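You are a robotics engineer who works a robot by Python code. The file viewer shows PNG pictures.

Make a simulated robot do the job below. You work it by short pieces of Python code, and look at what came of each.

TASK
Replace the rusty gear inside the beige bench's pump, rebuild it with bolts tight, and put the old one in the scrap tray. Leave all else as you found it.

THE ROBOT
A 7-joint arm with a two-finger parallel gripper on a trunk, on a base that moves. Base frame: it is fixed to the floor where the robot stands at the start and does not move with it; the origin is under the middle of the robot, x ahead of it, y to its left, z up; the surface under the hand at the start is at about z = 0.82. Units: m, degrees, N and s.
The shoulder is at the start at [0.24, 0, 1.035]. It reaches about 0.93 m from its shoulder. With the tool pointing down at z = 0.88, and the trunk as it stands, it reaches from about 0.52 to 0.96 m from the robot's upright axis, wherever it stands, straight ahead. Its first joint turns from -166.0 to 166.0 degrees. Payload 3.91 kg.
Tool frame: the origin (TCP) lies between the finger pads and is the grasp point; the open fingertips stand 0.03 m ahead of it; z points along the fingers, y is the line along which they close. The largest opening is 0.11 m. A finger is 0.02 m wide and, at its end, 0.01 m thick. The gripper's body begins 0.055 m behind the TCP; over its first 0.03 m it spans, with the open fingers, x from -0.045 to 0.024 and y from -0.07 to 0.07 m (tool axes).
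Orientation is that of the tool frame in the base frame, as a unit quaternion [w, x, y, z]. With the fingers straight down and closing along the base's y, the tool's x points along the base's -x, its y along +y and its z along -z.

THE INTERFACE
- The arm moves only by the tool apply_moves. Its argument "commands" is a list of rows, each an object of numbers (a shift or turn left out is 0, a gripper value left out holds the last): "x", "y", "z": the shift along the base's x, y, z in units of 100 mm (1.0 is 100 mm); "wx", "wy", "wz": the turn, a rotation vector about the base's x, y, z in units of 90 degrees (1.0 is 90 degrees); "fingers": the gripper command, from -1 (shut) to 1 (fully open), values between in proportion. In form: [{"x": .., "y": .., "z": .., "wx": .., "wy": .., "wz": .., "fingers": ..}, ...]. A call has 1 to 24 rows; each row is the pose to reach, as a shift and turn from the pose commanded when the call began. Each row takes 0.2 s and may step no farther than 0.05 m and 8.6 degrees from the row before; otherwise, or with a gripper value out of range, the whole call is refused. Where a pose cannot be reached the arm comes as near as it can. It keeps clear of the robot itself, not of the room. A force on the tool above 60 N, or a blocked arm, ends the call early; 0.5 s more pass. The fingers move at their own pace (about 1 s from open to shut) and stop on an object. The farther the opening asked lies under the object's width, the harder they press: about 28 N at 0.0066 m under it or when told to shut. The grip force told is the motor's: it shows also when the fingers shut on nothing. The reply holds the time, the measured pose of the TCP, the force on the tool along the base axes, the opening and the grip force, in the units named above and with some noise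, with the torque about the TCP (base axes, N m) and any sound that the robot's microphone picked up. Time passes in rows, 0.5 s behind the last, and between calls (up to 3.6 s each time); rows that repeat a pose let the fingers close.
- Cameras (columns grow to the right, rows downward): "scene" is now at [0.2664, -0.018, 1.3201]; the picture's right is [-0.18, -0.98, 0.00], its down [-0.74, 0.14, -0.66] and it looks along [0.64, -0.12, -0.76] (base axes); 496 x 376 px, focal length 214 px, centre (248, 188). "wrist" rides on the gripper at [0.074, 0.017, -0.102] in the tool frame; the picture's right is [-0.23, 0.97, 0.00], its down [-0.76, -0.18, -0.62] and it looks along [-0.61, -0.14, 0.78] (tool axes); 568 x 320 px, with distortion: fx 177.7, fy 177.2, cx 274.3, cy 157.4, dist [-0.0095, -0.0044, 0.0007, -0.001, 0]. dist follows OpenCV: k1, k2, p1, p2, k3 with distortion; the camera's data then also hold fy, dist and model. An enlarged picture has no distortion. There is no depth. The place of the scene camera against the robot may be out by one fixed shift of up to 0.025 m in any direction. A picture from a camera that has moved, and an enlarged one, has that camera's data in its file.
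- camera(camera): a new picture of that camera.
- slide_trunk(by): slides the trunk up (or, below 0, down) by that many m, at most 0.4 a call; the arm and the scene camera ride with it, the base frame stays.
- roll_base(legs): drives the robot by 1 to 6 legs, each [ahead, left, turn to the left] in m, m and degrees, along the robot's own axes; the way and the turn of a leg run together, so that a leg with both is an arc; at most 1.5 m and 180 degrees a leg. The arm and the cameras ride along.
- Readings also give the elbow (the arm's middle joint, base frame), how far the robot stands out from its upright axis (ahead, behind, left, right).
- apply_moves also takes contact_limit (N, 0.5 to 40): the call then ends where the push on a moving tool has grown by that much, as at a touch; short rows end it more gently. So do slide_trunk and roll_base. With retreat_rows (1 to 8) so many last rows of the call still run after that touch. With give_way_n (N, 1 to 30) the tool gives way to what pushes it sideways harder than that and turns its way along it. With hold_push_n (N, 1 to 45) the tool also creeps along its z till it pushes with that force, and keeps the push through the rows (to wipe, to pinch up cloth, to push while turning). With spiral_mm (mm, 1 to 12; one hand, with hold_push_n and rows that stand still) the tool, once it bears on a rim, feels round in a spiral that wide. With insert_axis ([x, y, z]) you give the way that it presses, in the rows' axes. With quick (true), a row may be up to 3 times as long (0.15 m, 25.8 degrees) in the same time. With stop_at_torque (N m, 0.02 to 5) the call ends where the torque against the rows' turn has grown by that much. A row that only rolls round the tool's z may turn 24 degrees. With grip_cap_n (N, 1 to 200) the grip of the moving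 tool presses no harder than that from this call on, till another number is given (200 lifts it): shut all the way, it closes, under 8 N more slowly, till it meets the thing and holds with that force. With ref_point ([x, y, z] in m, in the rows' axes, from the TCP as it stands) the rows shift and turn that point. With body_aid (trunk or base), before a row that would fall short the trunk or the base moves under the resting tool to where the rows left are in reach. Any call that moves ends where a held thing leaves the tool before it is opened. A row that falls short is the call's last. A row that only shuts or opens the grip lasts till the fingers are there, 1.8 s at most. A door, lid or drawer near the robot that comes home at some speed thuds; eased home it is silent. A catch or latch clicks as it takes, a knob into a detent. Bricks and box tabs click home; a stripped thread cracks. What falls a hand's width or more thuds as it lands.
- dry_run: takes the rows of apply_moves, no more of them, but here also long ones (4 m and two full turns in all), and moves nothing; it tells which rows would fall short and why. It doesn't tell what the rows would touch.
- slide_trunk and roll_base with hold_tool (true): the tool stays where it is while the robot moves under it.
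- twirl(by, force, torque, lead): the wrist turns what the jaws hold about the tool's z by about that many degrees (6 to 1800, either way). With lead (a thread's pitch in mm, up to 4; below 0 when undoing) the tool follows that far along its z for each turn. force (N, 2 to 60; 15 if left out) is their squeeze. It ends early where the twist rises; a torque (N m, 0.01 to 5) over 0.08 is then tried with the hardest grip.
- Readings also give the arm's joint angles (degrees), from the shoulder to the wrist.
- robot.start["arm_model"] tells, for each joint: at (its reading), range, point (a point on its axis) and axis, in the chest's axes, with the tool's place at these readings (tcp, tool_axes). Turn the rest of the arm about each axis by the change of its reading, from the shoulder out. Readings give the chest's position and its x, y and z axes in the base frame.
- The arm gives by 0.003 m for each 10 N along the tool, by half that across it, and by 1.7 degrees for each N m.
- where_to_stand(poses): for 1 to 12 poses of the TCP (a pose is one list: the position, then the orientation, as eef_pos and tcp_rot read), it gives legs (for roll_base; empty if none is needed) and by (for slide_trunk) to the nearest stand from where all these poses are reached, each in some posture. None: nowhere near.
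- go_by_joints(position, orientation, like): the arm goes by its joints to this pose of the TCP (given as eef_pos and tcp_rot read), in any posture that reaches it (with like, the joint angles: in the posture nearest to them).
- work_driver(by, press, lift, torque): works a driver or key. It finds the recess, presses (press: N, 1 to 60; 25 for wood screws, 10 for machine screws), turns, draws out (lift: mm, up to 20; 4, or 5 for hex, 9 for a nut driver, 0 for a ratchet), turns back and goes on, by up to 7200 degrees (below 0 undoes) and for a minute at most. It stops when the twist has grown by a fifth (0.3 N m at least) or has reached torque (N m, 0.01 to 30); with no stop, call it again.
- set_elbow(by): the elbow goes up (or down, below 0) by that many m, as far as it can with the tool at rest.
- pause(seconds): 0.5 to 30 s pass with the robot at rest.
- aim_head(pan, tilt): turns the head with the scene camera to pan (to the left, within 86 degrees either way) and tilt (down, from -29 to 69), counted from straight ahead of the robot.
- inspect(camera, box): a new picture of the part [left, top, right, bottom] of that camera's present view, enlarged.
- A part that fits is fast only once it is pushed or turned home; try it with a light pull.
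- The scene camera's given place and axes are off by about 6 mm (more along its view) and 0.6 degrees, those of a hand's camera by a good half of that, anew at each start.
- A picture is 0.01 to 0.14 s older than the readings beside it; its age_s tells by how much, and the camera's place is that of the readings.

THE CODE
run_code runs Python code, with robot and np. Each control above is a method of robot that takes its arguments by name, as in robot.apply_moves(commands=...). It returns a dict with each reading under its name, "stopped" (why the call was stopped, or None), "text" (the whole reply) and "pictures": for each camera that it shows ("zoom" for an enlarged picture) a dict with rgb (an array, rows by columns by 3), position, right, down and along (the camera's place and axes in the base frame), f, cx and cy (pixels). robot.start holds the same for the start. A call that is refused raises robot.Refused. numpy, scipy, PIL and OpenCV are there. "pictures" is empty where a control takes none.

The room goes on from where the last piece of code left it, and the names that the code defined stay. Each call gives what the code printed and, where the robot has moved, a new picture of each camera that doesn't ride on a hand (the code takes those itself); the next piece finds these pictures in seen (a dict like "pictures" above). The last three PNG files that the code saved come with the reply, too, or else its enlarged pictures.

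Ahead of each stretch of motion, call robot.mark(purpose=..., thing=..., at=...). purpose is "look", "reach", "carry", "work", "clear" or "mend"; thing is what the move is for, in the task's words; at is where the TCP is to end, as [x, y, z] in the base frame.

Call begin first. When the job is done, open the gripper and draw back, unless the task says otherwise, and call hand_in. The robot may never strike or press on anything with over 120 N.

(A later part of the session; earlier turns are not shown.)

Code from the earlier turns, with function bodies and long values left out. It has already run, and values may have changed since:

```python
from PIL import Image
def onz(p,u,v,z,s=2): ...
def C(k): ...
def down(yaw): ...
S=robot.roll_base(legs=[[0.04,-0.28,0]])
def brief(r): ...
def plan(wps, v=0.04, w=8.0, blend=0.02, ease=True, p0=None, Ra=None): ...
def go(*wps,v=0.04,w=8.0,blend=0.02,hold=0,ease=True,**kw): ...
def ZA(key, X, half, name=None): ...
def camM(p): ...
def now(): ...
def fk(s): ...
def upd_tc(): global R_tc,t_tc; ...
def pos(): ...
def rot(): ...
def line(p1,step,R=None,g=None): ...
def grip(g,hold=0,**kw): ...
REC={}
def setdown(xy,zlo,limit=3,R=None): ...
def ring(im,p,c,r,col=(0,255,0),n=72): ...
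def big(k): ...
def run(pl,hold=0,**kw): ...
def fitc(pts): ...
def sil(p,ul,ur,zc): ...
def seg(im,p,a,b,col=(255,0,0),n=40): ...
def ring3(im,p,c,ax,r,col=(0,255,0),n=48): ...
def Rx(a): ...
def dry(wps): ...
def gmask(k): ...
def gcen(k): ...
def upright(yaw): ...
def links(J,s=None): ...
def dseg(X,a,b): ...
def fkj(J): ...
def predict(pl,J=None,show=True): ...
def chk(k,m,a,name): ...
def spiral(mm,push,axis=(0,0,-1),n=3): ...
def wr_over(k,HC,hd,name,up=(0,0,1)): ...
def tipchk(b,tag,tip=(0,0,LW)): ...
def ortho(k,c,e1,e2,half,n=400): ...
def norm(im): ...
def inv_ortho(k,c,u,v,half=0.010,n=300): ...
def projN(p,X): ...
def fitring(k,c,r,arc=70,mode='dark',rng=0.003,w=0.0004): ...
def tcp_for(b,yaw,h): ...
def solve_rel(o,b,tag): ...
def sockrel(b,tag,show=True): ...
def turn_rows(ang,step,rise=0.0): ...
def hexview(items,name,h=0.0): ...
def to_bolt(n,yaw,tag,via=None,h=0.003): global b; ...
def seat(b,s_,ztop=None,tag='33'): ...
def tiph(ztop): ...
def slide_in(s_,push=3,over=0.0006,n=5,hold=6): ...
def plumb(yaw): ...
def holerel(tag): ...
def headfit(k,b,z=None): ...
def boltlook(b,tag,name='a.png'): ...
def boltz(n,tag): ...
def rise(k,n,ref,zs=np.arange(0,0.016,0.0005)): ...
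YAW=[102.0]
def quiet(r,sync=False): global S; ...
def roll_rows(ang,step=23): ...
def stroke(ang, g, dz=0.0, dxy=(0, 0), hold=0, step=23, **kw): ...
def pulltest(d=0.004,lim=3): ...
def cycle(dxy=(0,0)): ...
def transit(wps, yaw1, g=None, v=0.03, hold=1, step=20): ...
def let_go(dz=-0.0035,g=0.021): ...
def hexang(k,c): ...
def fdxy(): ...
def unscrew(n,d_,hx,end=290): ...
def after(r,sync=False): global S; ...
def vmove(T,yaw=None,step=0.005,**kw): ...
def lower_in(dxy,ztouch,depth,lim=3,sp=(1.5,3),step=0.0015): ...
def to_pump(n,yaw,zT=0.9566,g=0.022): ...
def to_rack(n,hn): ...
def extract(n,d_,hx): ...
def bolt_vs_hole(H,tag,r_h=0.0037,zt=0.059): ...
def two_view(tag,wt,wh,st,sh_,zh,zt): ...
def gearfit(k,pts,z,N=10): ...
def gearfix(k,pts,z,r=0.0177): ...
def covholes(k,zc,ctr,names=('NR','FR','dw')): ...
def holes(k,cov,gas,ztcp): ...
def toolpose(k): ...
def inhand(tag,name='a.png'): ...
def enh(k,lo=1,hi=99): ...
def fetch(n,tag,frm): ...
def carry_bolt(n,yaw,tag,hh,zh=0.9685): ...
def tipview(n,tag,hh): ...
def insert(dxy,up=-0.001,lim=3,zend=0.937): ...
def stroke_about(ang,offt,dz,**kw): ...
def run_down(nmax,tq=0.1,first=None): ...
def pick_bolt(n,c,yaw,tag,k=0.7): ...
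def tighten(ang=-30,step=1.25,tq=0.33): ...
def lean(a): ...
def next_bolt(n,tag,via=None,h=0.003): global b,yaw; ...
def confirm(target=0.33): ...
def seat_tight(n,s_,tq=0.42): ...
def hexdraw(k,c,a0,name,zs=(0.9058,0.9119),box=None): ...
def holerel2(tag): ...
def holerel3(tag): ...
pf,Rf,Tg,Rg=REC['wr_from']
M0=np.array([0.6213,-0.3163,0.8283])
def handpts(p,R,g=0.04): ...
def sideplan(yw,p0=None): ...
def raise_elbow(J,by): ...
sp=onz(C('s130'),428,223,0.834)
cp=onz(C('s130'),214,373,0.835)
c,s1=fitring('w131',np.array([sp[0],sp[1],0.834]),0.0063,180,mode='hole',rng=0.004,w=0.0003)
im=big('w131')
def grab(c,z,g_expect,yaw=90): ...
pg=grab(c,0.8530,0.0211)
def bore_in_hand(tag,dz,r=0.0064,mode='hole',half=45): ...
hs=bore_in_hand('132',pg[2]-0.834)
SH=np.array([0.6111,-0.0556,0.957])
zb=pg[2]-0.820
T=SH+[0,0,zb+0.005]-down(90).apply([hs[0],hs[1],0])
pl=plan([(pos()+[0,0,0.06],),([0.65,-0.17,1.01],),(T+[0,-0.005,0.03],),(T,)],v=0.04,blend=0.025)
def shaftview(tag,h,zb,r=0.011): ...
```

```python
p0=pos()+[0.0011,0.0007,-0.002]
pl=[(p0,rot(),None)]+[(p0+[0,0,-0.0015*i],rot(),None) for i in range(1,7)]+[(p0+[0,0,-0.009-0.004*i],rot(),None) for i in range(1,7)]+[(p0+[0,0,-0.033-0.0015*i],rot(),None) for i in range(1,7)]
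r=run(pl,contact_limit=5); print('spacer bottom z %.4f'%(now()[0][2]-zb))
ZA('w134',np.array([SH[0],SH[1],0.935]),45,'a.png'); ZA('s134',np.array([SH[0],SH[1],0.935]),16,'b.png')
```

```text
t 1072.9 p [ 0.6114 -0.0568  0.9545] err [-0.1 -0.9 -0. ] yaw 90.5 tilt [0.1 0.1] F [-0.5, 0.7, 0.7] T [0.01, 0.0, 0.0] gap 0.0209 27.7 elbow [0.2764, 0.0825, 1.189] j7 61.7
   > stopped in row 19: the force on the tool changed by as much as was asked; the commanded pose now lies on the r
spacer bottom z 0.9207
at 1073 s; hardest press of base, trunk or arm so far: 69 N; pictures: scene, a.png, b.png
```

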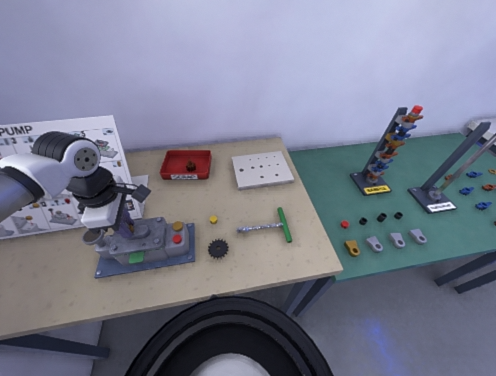

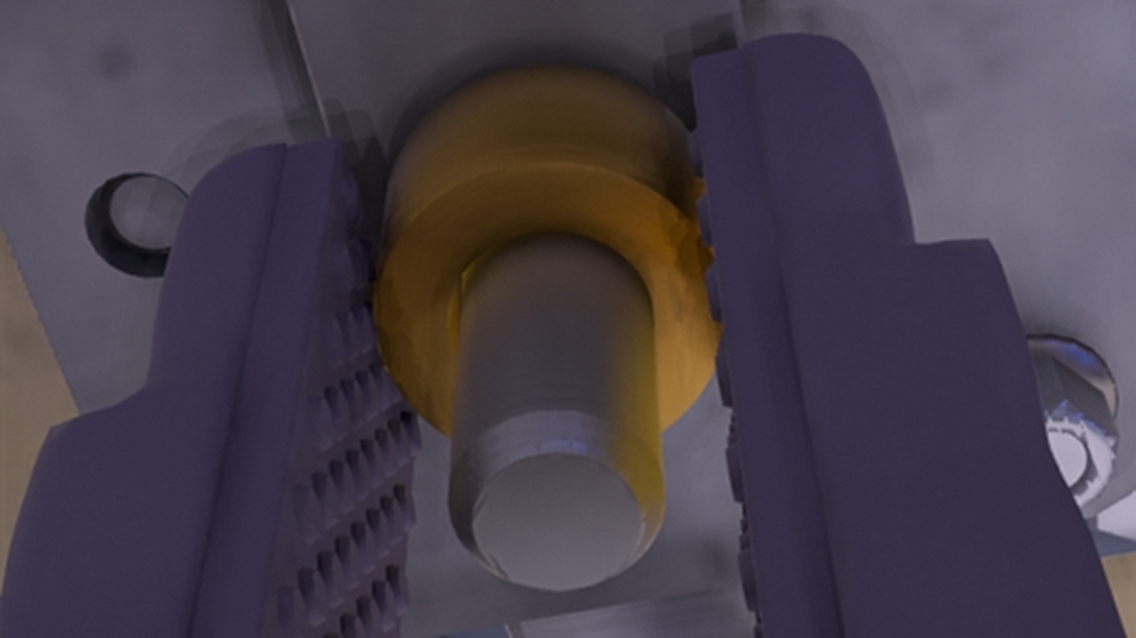

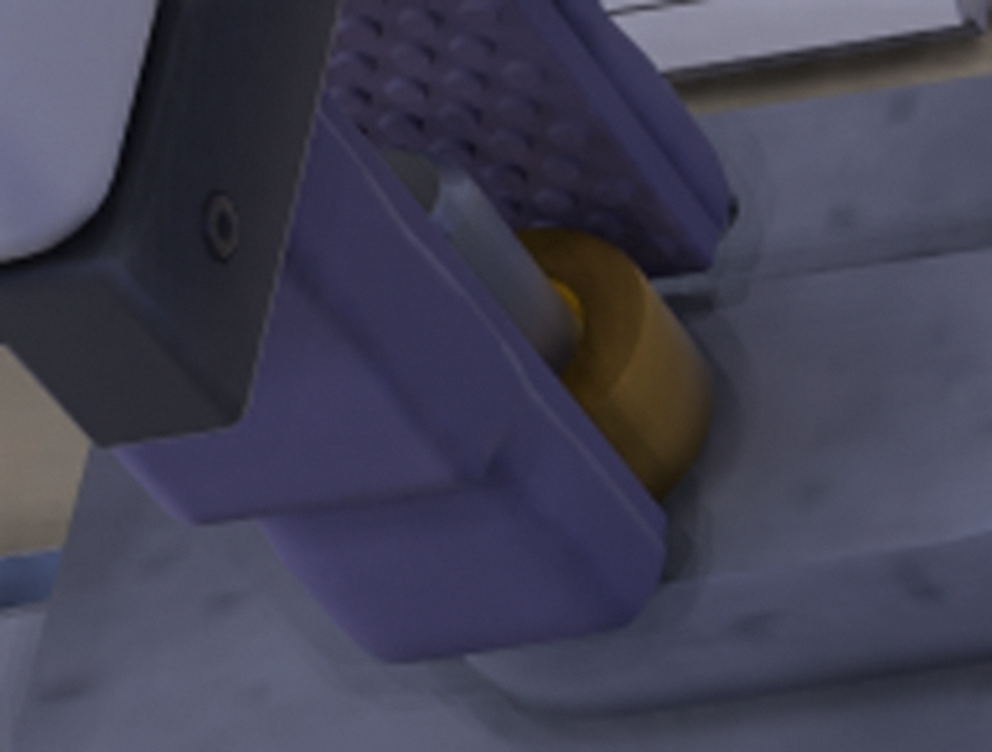

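```python
ZA('s135',np.array([0.5762,-0.261,0.829]),20); c,s1=fitring('s135',np.array([0.5762,-0.261,0.829]),0.0064,180,mode='hole',rng=0.006,w=0.0004); print(c,s1,REC['spr_at'],REC['spr_from'])
Image.fromarray(enh('s135')).save('b.png')
assert s1>0.1
robot.mark(purpose='clear',thing='spacer',at=list(pos()+[0,0,0.04]))
grip(0.04)
T=np.array([c[0],c[1],0.851])
robot.mark(purpose='reach',thing='sprocket',at=list(T))
pl=plan([(pos()+[0,0,0.04],),([0.59,-0.20,0.985],None,0.074),(T+[0,0,0.06],),(T+[0,0,0.018],)],v=0.04,blend=0.025); predict(pl); run(pl,hold=1)
ZA('w136',c,70); c,s1=fitring('w136',c,0.0064,180,mode='hole',rng=0.004,w=0.0003); print(c,s1)
im=enh('w136'); ring(im,C('w136'),c,0.0064,n=24); ring(im,C('w136'),c,0.029,n=48); Image.fromarray(im).save('a.png')
```

```text
[ 0.5731 -0.2593  0.829 ] 0.09332117142831114 [ 0.5762 -0.261   0.851 ] [ 0.6115 -0.0576  0.9665]
Traceback (most recent call last):
  File "code187", line 3, in <module>
    assert s1>0.1
           ^^^^^^
AssertionError
at 1073 s; hardest press of base, trunk or arm so far: 69 N; pictures: b.png
```

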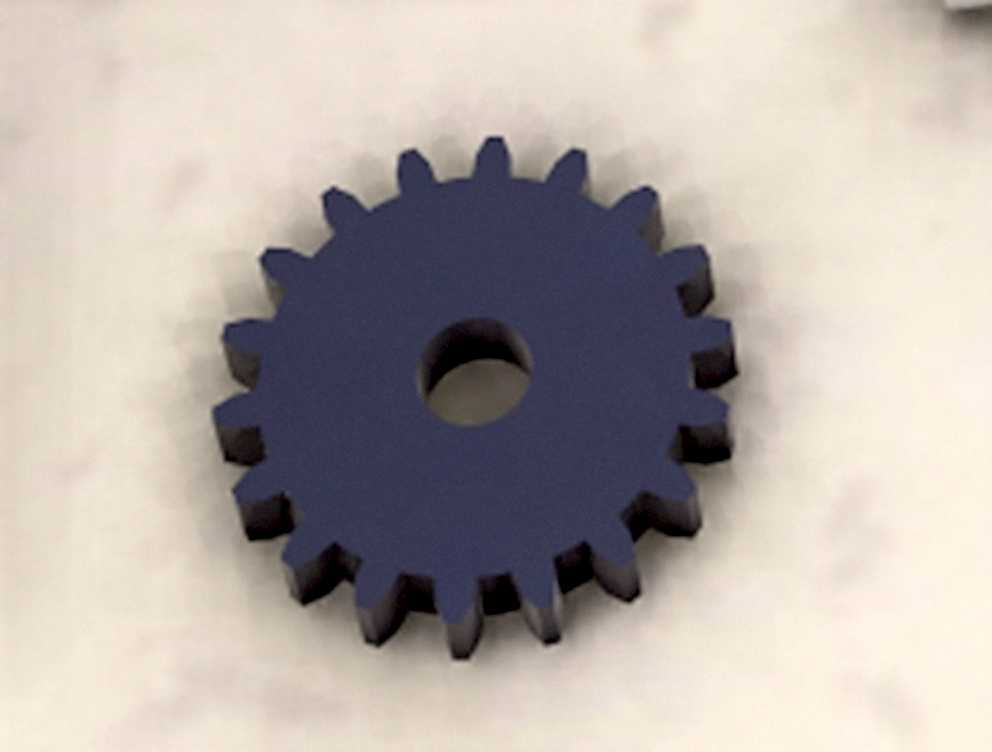

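```python
c=onz(C('s135'),475,372,0.829); t1=onz(C('s135'),495,138,0.829); t2=onz(C('s135'),456,623,0.829); print(c,(t1+t2)/2,np.degrees(np.arctan2(*(t1-t2)[1::-1])),np.linalg.norm(t1-t2))
robot.mark(purpose='clear',thing='spacer',at=list(pos()+[0,0,0.04]))
grip(0.04)
T=np.array([c[0],c[1],0.851])
robot.mark(purpose='reach',thing='sprocket',at=list(T))
pl=plan([(pos()+[0,0,0.04],),([0.59,-0.20,0.985],None,0.074),(T+[0,0,0.06],),(T+[0,0,0.018],)],v=0.04,blend=0.025); predict(pl); run(pl,hold=1)
ZA('w136',c,70); c2,s1=fitring('w136',c,0.0064,180,mode='edge',rng=0.003,w=0.0003); print(c2,s1)
im=enh('w136'); ring(im,C('w136'),c2,0.0064,n=24); ring(im,C('w136'),c2,0.029,n=48); Image.fromarray(im).save('a.png')
```

```text
[ 0.5767 -0.259   0.829 ] [ 0.5766 -0.2591  0.829 ] -9.57181397853967 0.05776659187280804
t 1073.6 p [ 0.6119 -0.0572  0.9551] err [ 0.4 -1.3  0.6] yaw 90.5 tilt [0.1 0.1] F [0.0, -0.3, -1.1] T [-0.02, 0.0, 0.02] gap 0.04 0.1 elbow [0.2793, 0.0801, 1.1858] j7 61.7
   > mean force: [-0.52, -0.28, 0.04]
pred J [-71.  99. 106. 142.  97.  73.  19.] min shaft 0.192 sheet 0.246 elbow z 1.181
t 1076.0 p [ 0.5761 -0.2608  0.8687] err [-0.6 -1.8 -0.3] yaw 90.5 tilt [0.  0.1] F [0.8, -0.3, -0.4] T [-0.01, 0.01, -0.01] gap 0.0736 0.0 elbow [0.4257, 0.0511, 1.1849] j7 19.5
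[ 0.576  -0.2594  0.829 ] 0.21034496201983338
at 1076 s; hardest press of base, trunk or arm so far: 69 N; pictures: scene, a.png
```

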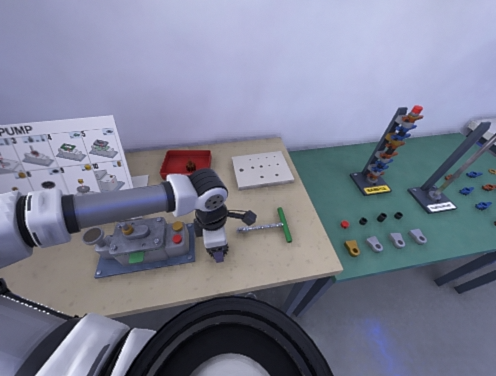

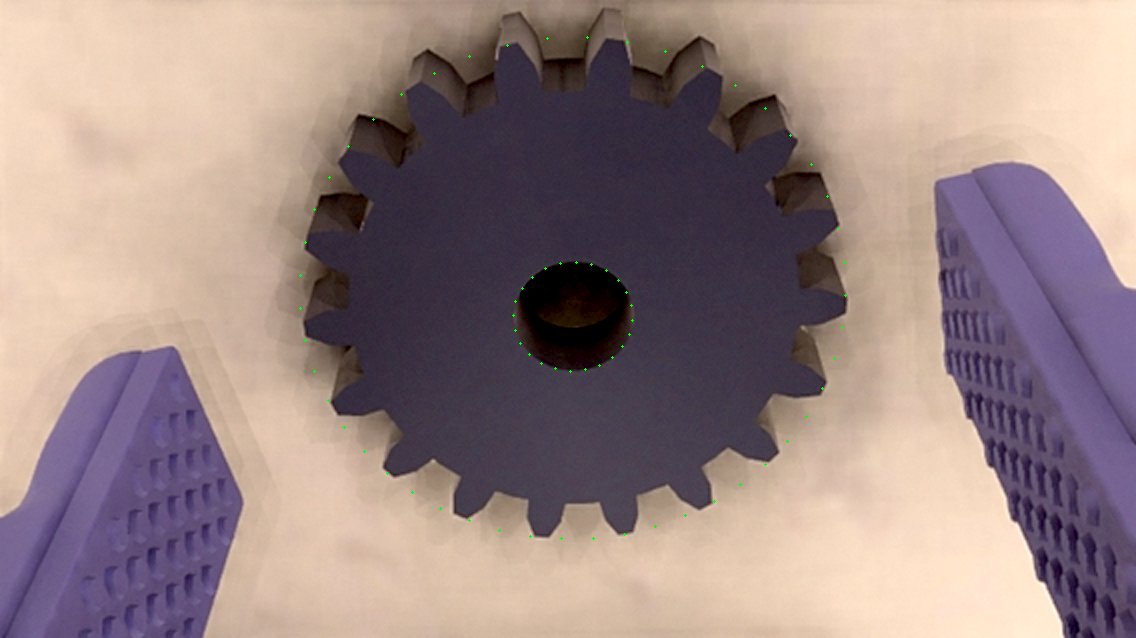

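```python
pg=grab(c2,0.8518,0.0562)
zb=pg[2]-0.820
hs=bore_in_hand('137',pg[2]-0.829,mode='edge',half=60)
T=SH+[0,0,zb+0.005]-down(90).apply([hs[0],hs[1],0])
robot.mark(purpose='carry',thing='sprocket: onto the shaft',at=[T[0],T[1],0.937+zb])
pl=plan([(pos()+[0,0,0.10],),([0.595,-0.17,1.015],),(T+[0,-0.005,0.028],),(T,)],v=0.04,blend=0.025); predict(pl); run(pl,hold=1)
bot=shaftview('138',hs,zb,0.029)
```

```text
t 1076.9 p [ 0.5757 -0.26    0.8548] err [-0.2 -1.8  2.8] yaw 90.4 tilt [0.1 0.1] F [-0.3, 0.2, -0.3] T [0.02, -0.01, 0.02] gap 0.0736 0.2 elbow [0.4279, 0.0496, 1.1742] j7 18.8
t 1078.5 p [ 0.5761 -0.2604  0.8528] err [ 0.2 -2.1  0.8] yaw 90.4 tilt [0.1 0.1] F [-0.1, -0.5, 0.3] T [0.01, 0.01, 0.0] gap 0.0564 28.0 elbow [0.4279, 0.0496, 1.1742] j7 18.8
   > mean force: [-0.17, 0.12, 0.14]
in tool [-1.5 -1.  23.8] 0.22
pred J [-97. 104.  87. 124.  77.  85.  63.] min shaft 0.200 sheet 0.256 elbow z 1.197
t 1081.0 p [ 0.6096 -0.057   0.9952] err [-0.4  0.1  0.5] yaw 90.5 tilt [0.2 0.2] F [-0.7, -0.3, -1.1] T [0.0, 0.05, -0.02] gap 0.0564 27.4 elbow [0.275, 0.0784, 1.1953] j7 62.2
model rel [-0.4  0.2  5.5]
at 1081 s; hardest press of base, trunk or arm so far: 69 N; pictures: scene, a.png, b.png
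```

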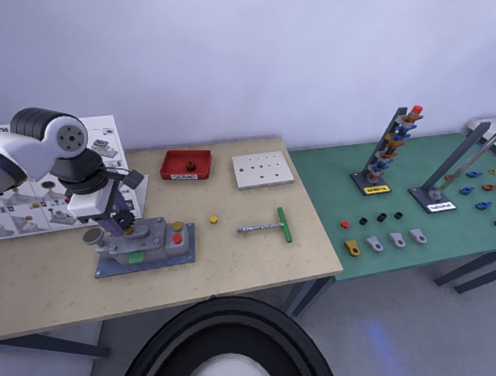

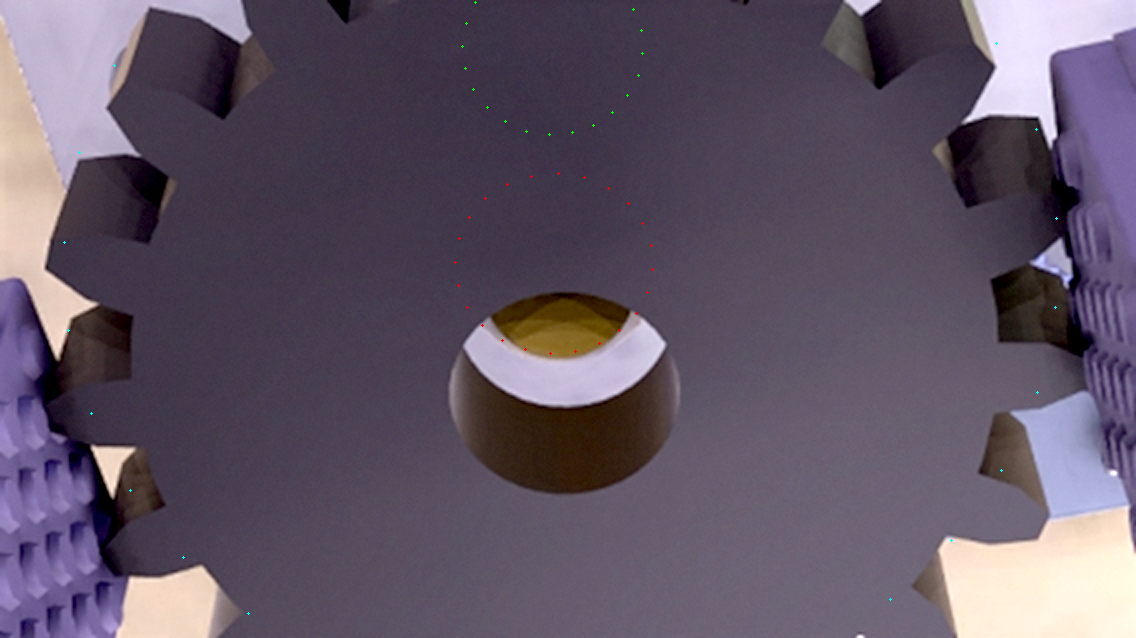

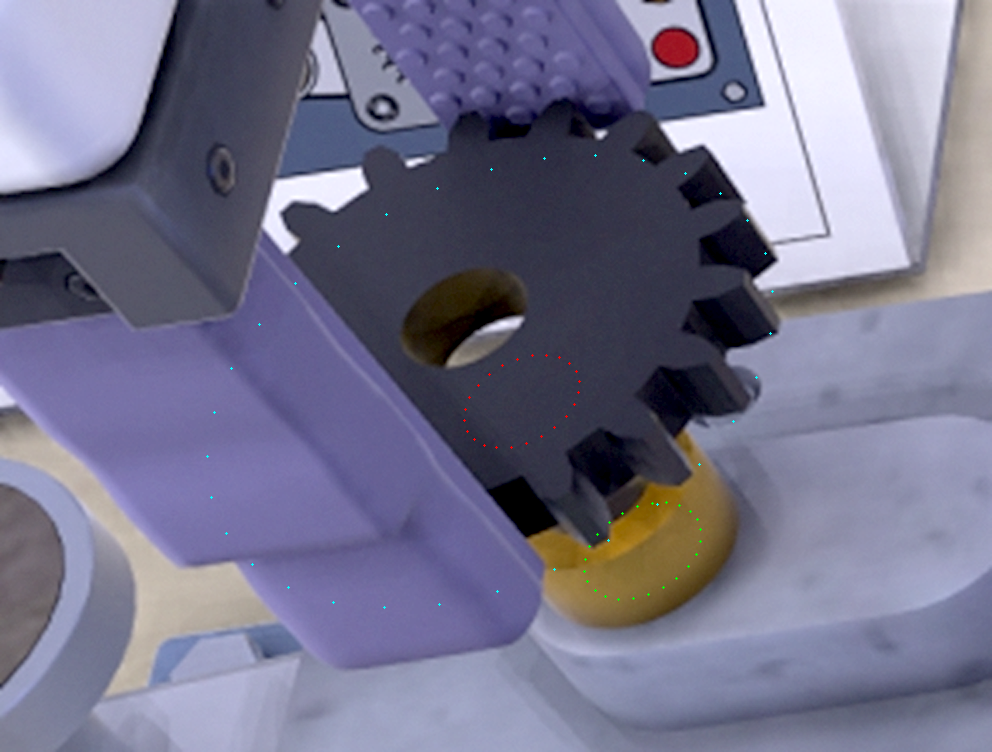

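```python
p0=pos()+[-0.0001,0.0002,-0.002]
pl=[(p0,rot(),None)]+[(p0+[0,0,-0.0015*i],rot(),None) for i in range(1,7)]+[(p0+[0,0,-0.009-0.004*i],rot(),None) for i in range(1,4)]+[(p0+[0,0,-0.021-0.0015*i],rot(),None) for i in range(1,7)]
r=run(pl,contact_limit=5); print('sprocket bottom z %.4f'%(now()[0][2]-zb))
ZA('w139',np.array([SH[0],SH[1],0.945]),70,'a.png'); ZA('s139',np.array([SH[0],SH[1],0.94]),24,'b.png')
ZA('s139c',np.array([0.6705,-0.2539,0.83]),12,'c.png')
```

```text
t 1082.8 p [ 0.6098 -0.0576  0.9902] err [-0.2 -0.7  0. ] yaw 90.4 tilt [0.2 0.1] F [0.4, -0.5, -0.2] T [-0.02, 0.03, 0.0] gap 0.0564 28.1 elbow [0.2742, 0.0773, 1.198] j7 62.1
   > stopped in row 7: the force on the tool changed by as much as was asked; the commanded pose now lies on the ro
sprocket bottom z 0.9575
at 1083 s; hardest press of base, trunk or arm so far: 69 N; pictures: scene, a.png, b.png, c.png
```

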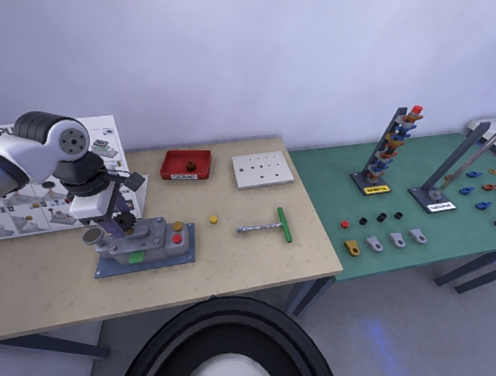

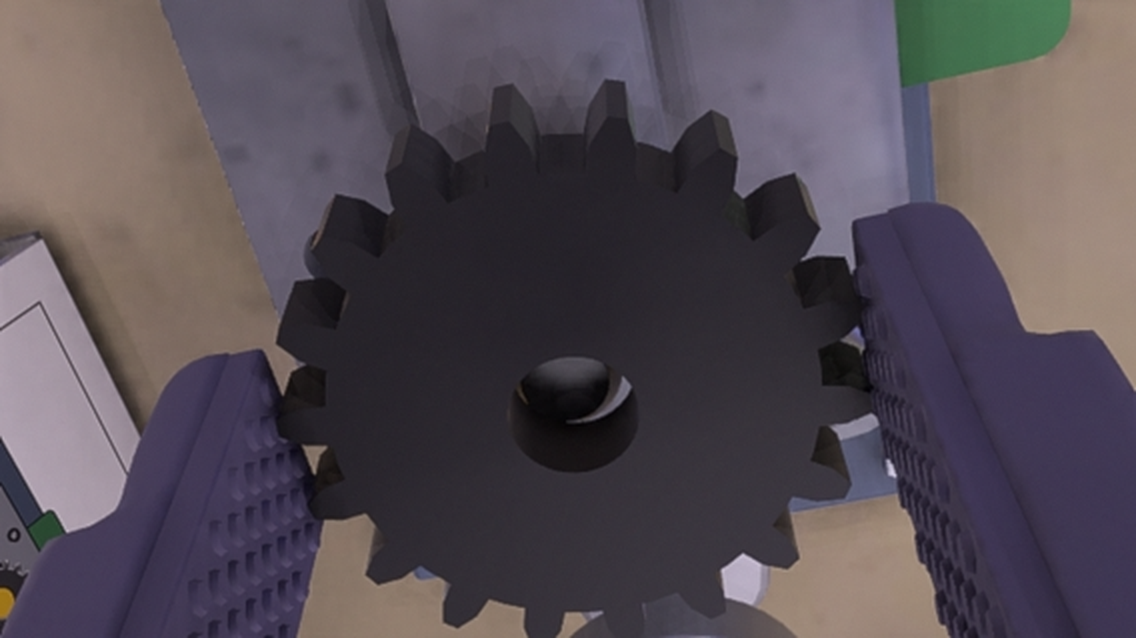

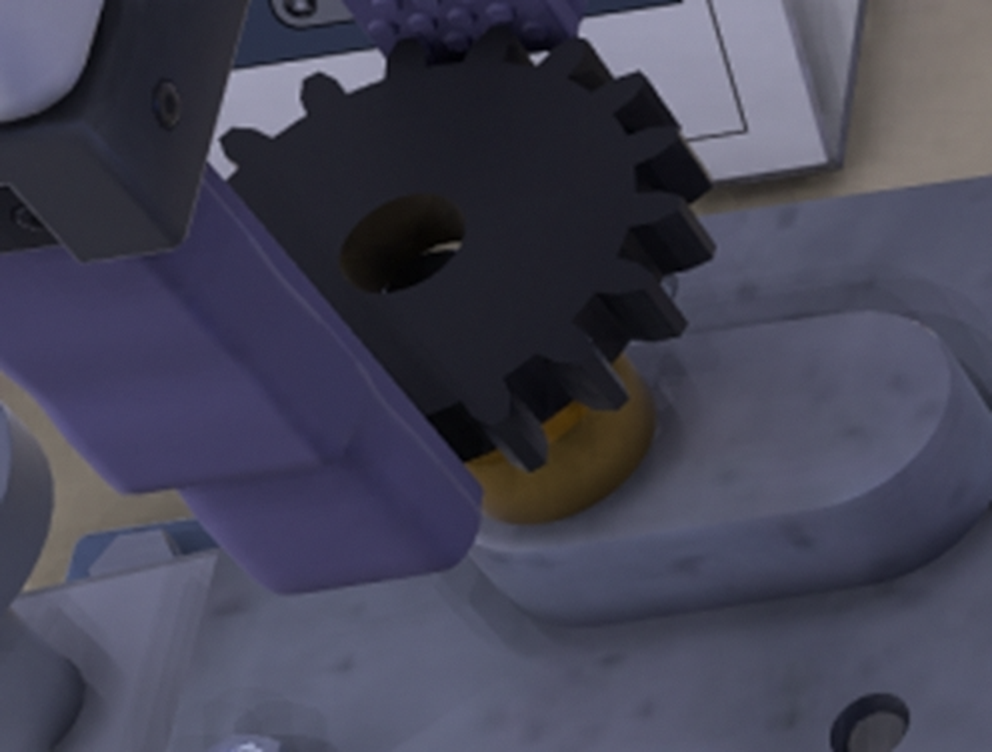

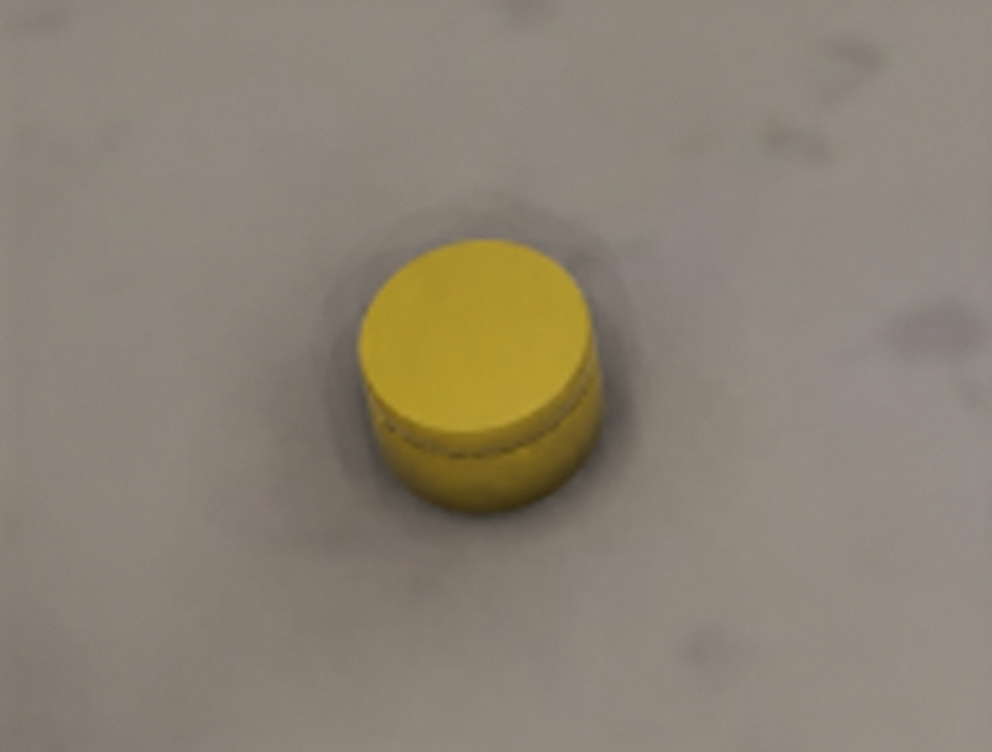

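```python
p,R=now(); h2=bore_in_hand('140',zb-0.009,mode='edge',half=18)
bot=p+R.apply([h2[0],h2[1],zb])
a=big('w140').astype(float); im=(np.clip(a/120,0,1)**0.55*255).astype('uint8'); ring(im,C('w140'),bot,0.0064,(0,255,255),32); ring(im,C('w140'),SH,0.005,(255,0,0),24); Image.fromarray(im).save('a.png'); print(bot,SH)
```

```text
in tool [-1.5 -1.1 23.8] 0.18
[ 0.611  -0.056   0.9575] [ 0.6111 -0.0556  0.957 ]
at 1083 s; hardest press of base, trunk or arm so far: 69 N; pictures: a.png
```

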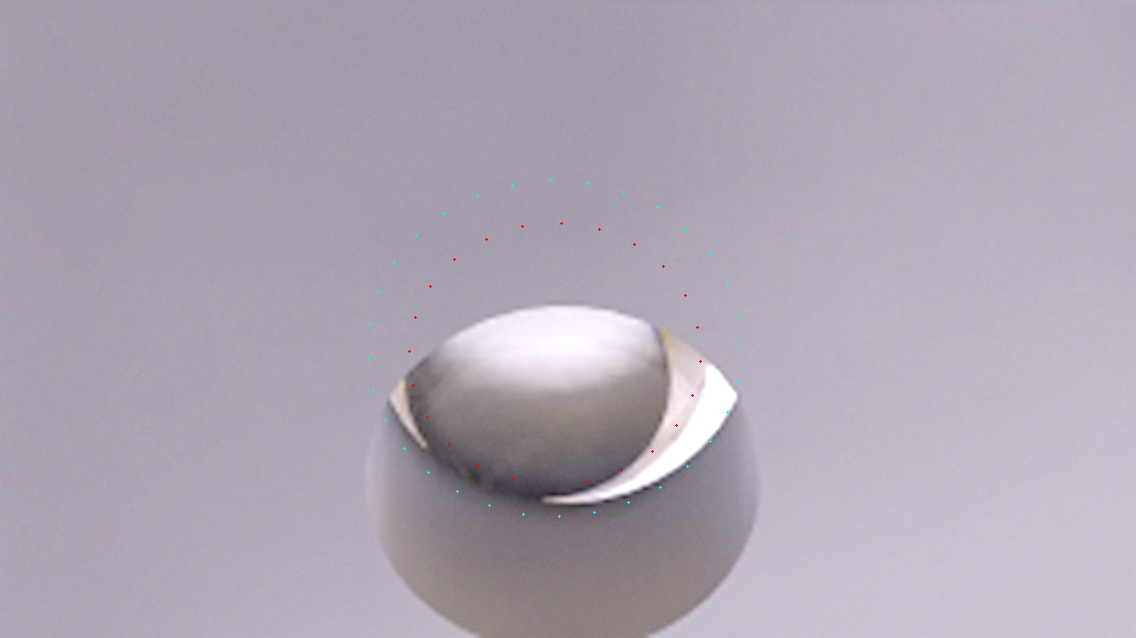

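```python
dd=onz(C('w140'),539,378,0.957)-onz(C('w140'),558,341,0.957); print(dd*1e3)
p0=pos()+[dd[0]*0.9,dd[1]*0.9,0.0]
pl=[(p0,rot(),None)]+[(p0+[0,0,-0.0015*i],rot(),None) for i in range(1,4)]+[(p0+[0,0,-0.0045-0.004*i],rot(),None) for i in range(1,4)]+[(p0+[0,0,-0.0165-0.0015*i],rot(),None) for i in range(1,8)]
r=run(pl,contact_limit=6); print('sprocket bottom z %.4f'%(now()[0][2]-zb))
ZA('w141',np.array([SH[0],SH[1],0.945]),70,'a.png'); ZA('s141',np.array([SH[0],SH[1],0.94]),24,'b.png')
```

```text
[0.9499 1.2406 0.    ]
t 1086.0 p [ 0.6104 -0.0562  0.9678] err [-0.4 -0.5 -0. ] yaw 90.4 tilt [0.3 0.1] F [1.0, 0.5, -0.3] T [-0.01, 0.0, 0.01] gap 0.0564 27.5 elbow [0.2762, 0.0826, 1.1857] j7 61.9
   > stopped in row 13: the force on the tool changed by as much as was asked; the commanded pose now lies on the r
sprocket bottom z 0.9350
at 1086 s; hardest press of base, trunk or arm so far: 69 N; pictures: scene, a.png, b.png
```

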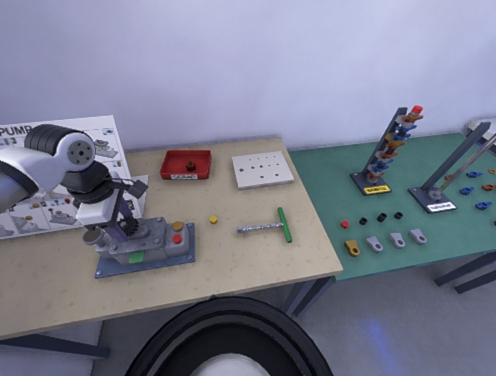

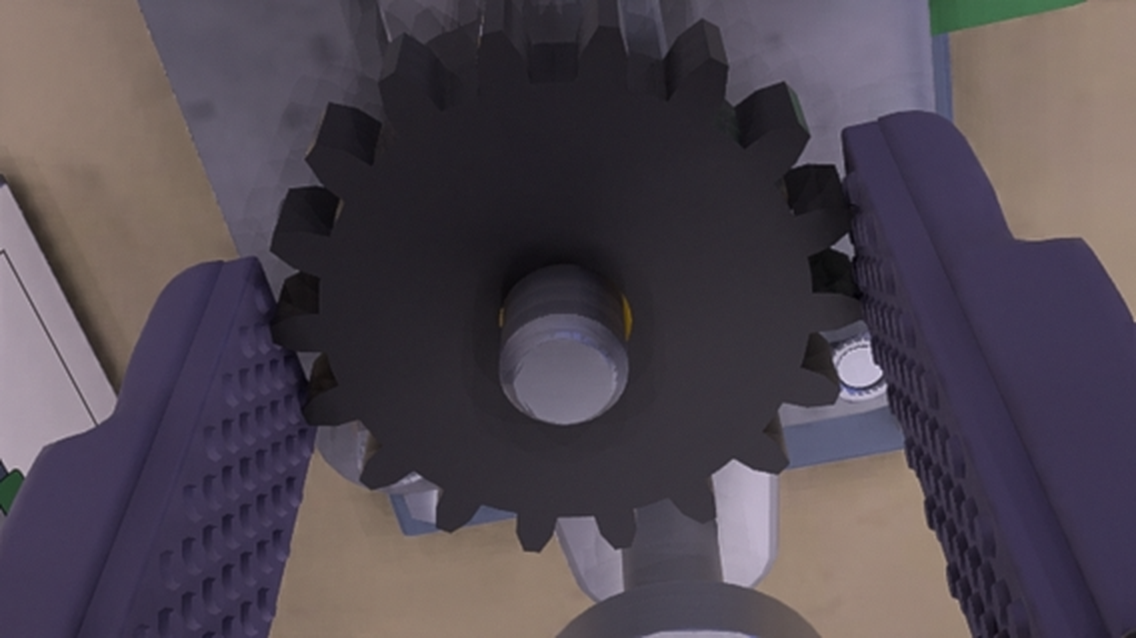

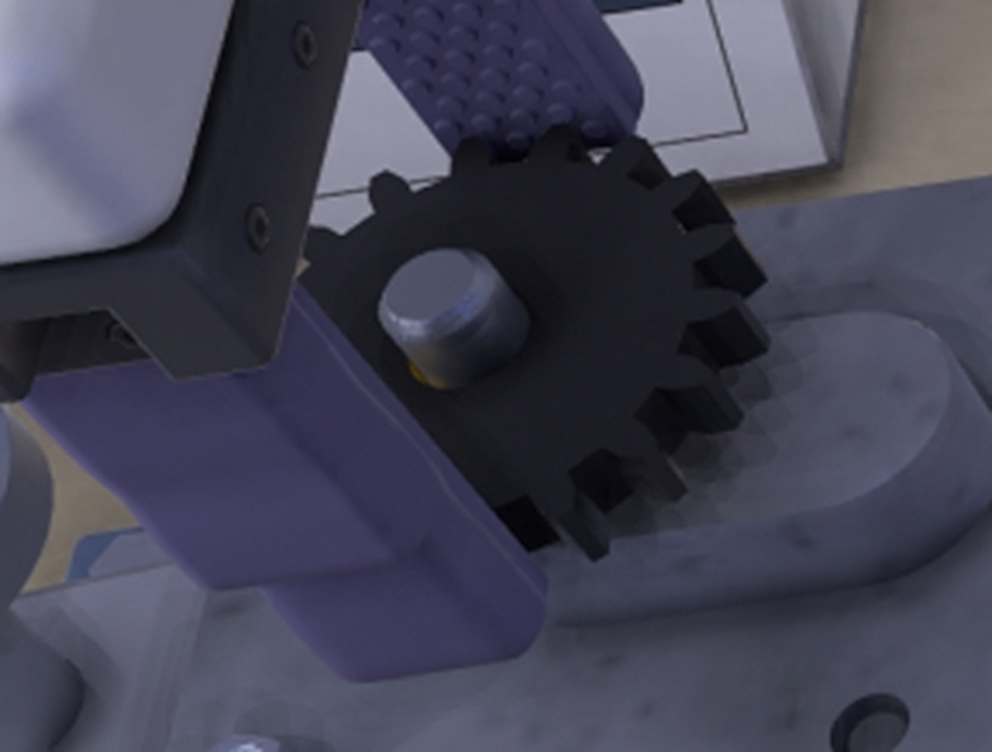

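```python
c=onz(C('s139c'),476,334,0.8335); print(c,REC['cap_at'],REC['cap_from'])
robot.mark(purpose='clear',thing='sprocket',at=list(pos()+[0,0,0.04]))
grip(0.072)
T=np.array([c[0],c[1],0.852])
robot.mark(purpose='reach',thing='yellow shaft cap',at=list(T))
pl=plan([(pos()+[0,0,0.04],),([0.655,-0.20,0.985],None,0.04),(T+[0,0,0.06],),(T+[0,0,0.018],)],v=0.04,blend=0.025); predict(pl); run(pl,hold=1)
ZA('w142',c,50); c2,s1=fitring('w142',c,0.011,180,mode='edge',rng=0.003,w=0.0003); print(c2,s1)
im=enh('w142'); ring(im,C('w142'),c2,0.011,n=32); ring(im,C('w142'),np.r_[c2[:2],0.82],0.011,(255,0,0),n=32); Image.fromarray(im).save('a.png')
ZA('s142',np.array([SH[0],SH[1],0.94]),24,'b.png')
```

```text
[ 0.6716 -0.2537  0.8335] [ 0.6695 -0.2536  0.8506] [ 0.6124 -0.056   0.9785]
t 1086.7 p [ 0.6104 -0.0562  0.9678] err [-0.4 -0.5 -0. ] yaw 90.4 tilt [0.3 0.1] F [-1.0, 0.7, 0.2] T [0.0, -0.02, 0.0] gap 0.0724 0.0 elbow [0.2762, 0.0826, 1.1857] j7 61.9
   > mean force: [-0.22, -0.21, -0.38]
pred J [-64.  96. 103. 125.  93.  76.  29.] min shaft 0.170 sheet 0.244 elbow z 1.166
t 1089.1 p [ 0.6731 -0.2544  0.8711] err [ 1.5 -0.6  1.1] yaw 90.5 tilt [0.1 0.1] F [0.1, -0.5, -0.7] T [0.01, 0.0, 0.0] gap 0.0405 0.1 elbow [0.4684, 0.0285, 1.1655] j7 29.3
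[ 0.671  -0.2527  0.8335] 0.1118020804487596
at 1089 s; hardest press of base, trunk or arm so far: 69 N; pictures: scene, a.png, b.png
```

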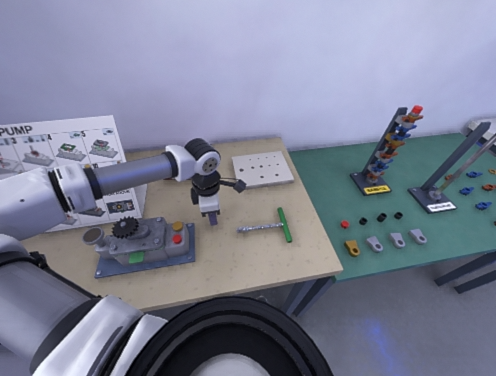

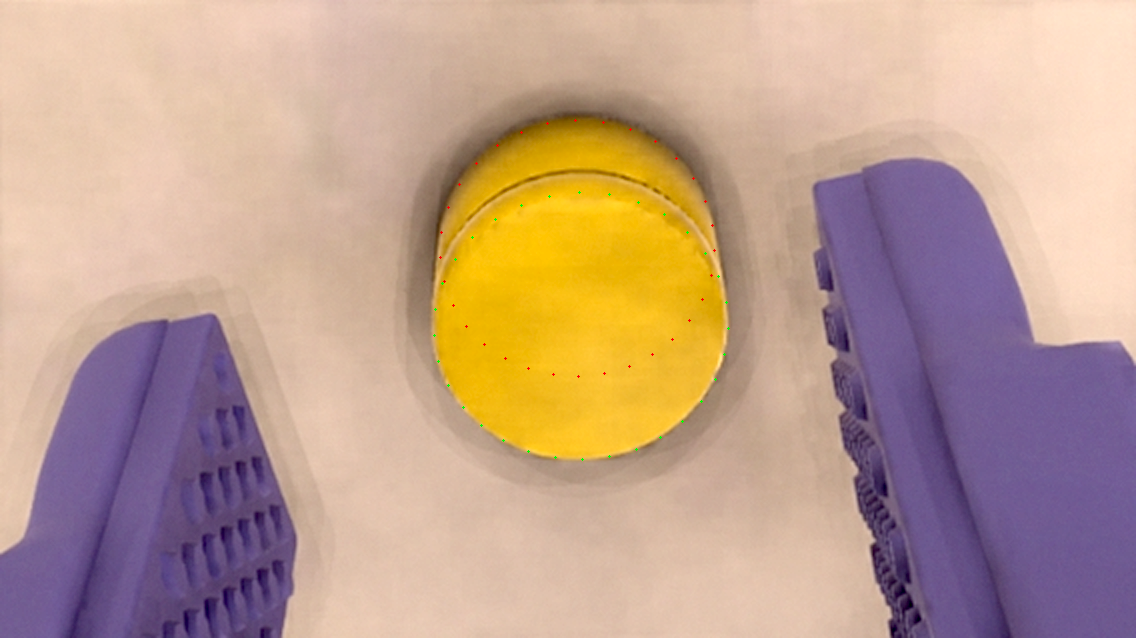

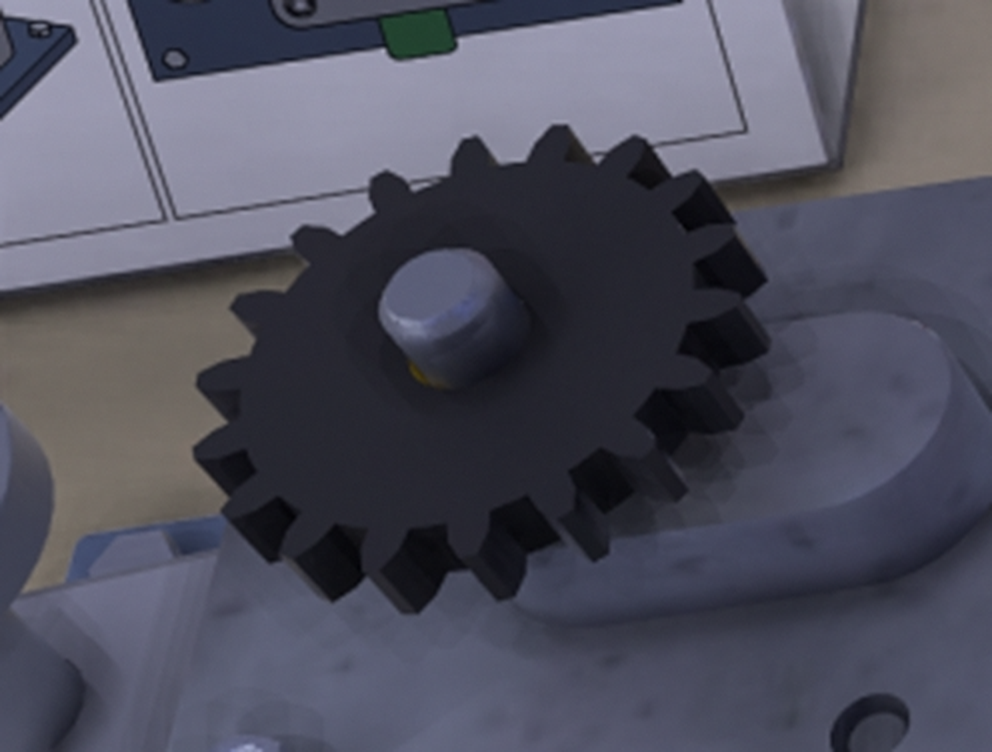

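```python
pg=grab(c2,0.8535,0.0212)
zb=pg[2]-0.820
hs=bore_in_hand('143',pg[2]-0.8335,r=0.011,mode='edge',half=45)
im=enh('w143'); p,R=now(); ring(im,C('w143'),p+R.apply(hs),0.011,n=32); Image.fromarray(im).save('c.png')
SH=np.array([0.6116,-0.0552,0.957])
T=SH+[0,0,zb+0.005]-down(90).apply([hs[0],hs[1],0])
robot.mark(purpose='carry',thing='yellow shaft cap: onto the shaft',at=[T[0],T[1],0.946+zb])
pl=plan([(pos()+[0,0,0.08],),([0.64,-0.16,1.015],),(T+[0,-0.005,0.028],),(T,)],v=0.04,blend=0.025); predict(pl); run(pl,hold=1)
def capview(tag):
    p,R=now(); bot=p+R.apply([hs[0],hs[1],zb]); ZA('w'+tag,bot+[0,0,-0.004],40); ZA('s'+tag,SH,14)
    for k,nm in(('w'+tag,'a.png'),('s'+tag,'b.png')):
        im=enh(k); ring(im,C(k),bot,0.011,(0,255,255),32); ring(im,C(k),np.array([SH[0],SH[1],0.9455]),0.006,(255,0,0),24); Image.fromarray(im).save(nm)
    print('model rel',((bot-SH)*1e3).round(1)); return bot
bot=capview('144')
```

```text
t 1090.2 p [ 0.6702 -0.2531  0.8517] err [ 0.6 -0.8 -1.1] yaw 90.3 tilt [0.2 0. ] F [-0.7, 0.1, 0.1] T [-0.01, 0.03, 0.0] gap 0.0405 0.0 elbow [0.469, 0.0288, 1.1565] j7 28.8
t 1091.2 p [ 0.6703 -0.2531  0.8515] err [ 0.7 -0.8 -1.3] yaw 90.3 tilt [0.2 0.1] F [-0.4, -0.8, 0.6] T [0.01, 0.0, 0.02] gap 0.0211 28.4 elbow [0.469, 0.0288, 1.1565] j7 28.8
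   > mean force: [-0.1, -0.06, 0.11]
in tool [ 1.2 -1.4 18. ] 0.13
pred J [-97. 103.  87. 124.  78.  86.  63.] min shaft 0.178 sheet 0.248 elbow z 1.179
t 1093.6 p [ 0.6112 -0.0552  0.9937] err [ 1.  -1.2  0.2] yaw 90.4 tilt [0.1 0.1] F [-0.5, 0.0, -0.1] T [0.0, -0.04, -0.01] gap 0.0211 27.9 elbow [0.2714, 0.0759, 1.1933] j7 62.6
model rel [ 1.1 -1.2  5.2]
at 1094 s; hardest press of base, trunk or arm so far: 69 N; pictures: scene, c.png, a.png, b.png
```

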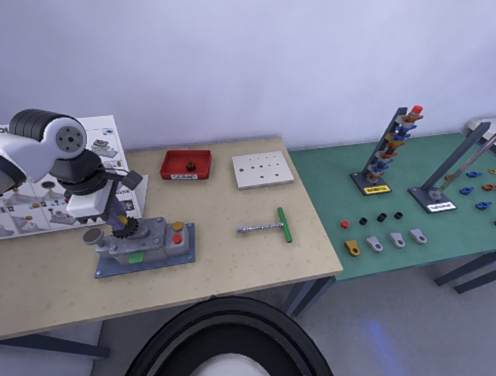

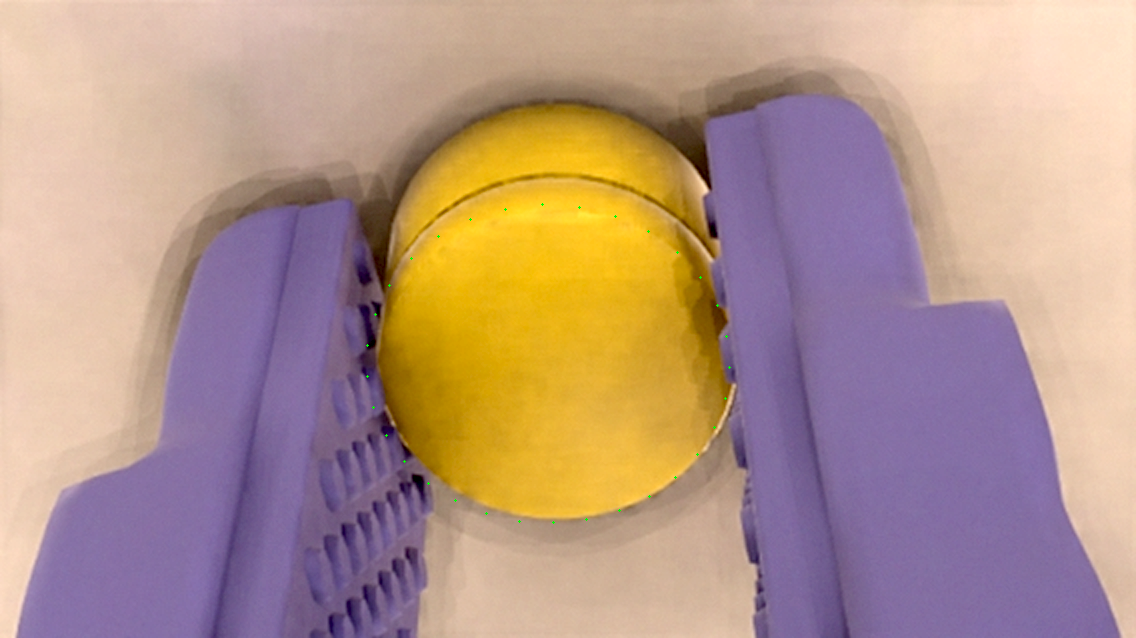

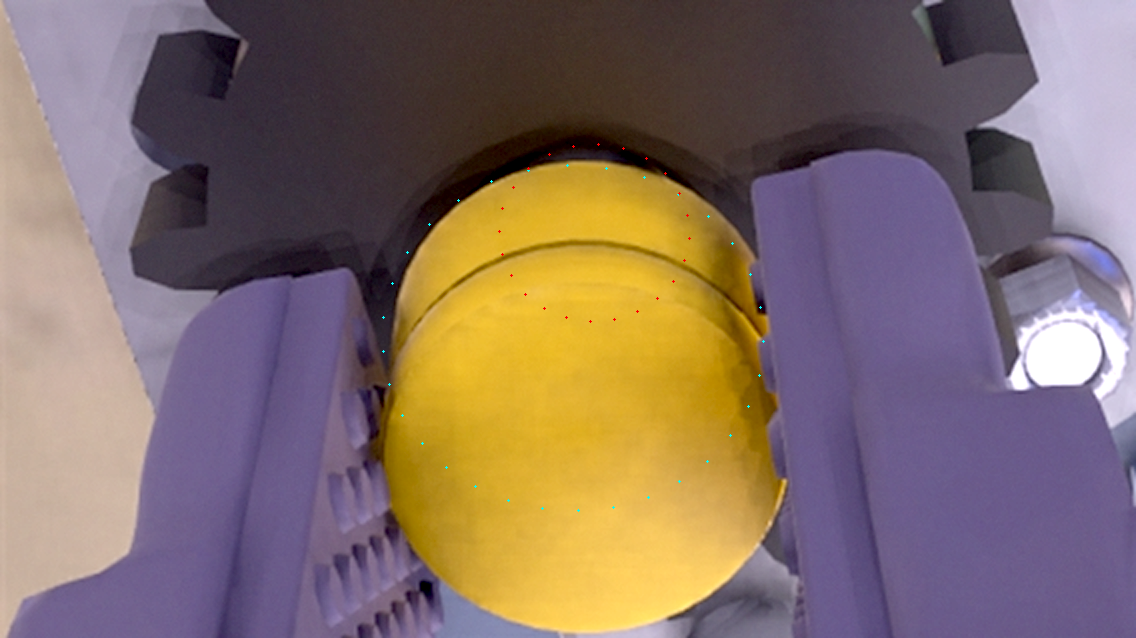

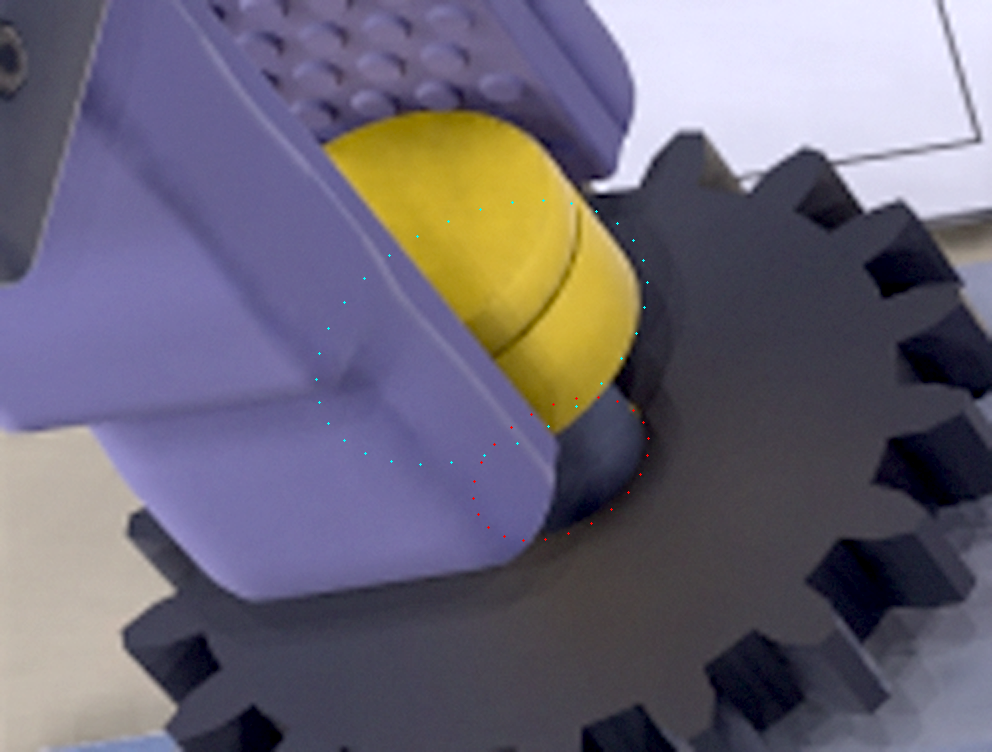

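```python
hs[1]=-0.0008
p0=pos()+[-0.0001,0.0008,-0.002]
pl=[(p0,rot(),None)]+[(p0+[0,0,-0.0015*i],rot(),None) for i in range(1,13)]
r=run(pl,contact_limit=6); print('cap bottom z %.4f'%(now()[0][2]-zb))
bot=capview('145')
```

```text
t 1096.5 p [ 0.6109 -0.0541  0.9799] err [ 0.8 -0.9  0. ] yaw 90.5 tilt [0.2 0.1] F [-0.6, 0.6, 1.2] T [-0.02, 0.0, 0.01] gap 0.0211 28.3 elbow [0.2763, 0.0801, 1.1899] j7 62.4
   > heard: snap
   > stopped in row 12: the force on the tool changed by as much as was asked; the commanded pose now lies on the r
cap bottom z 0.9484
model rel [ 0.2  0.  -8.6]
at 1097 s; hardest press of base, trunk or arm so far: 69 N; pictures: scene, a.png, b.png
```

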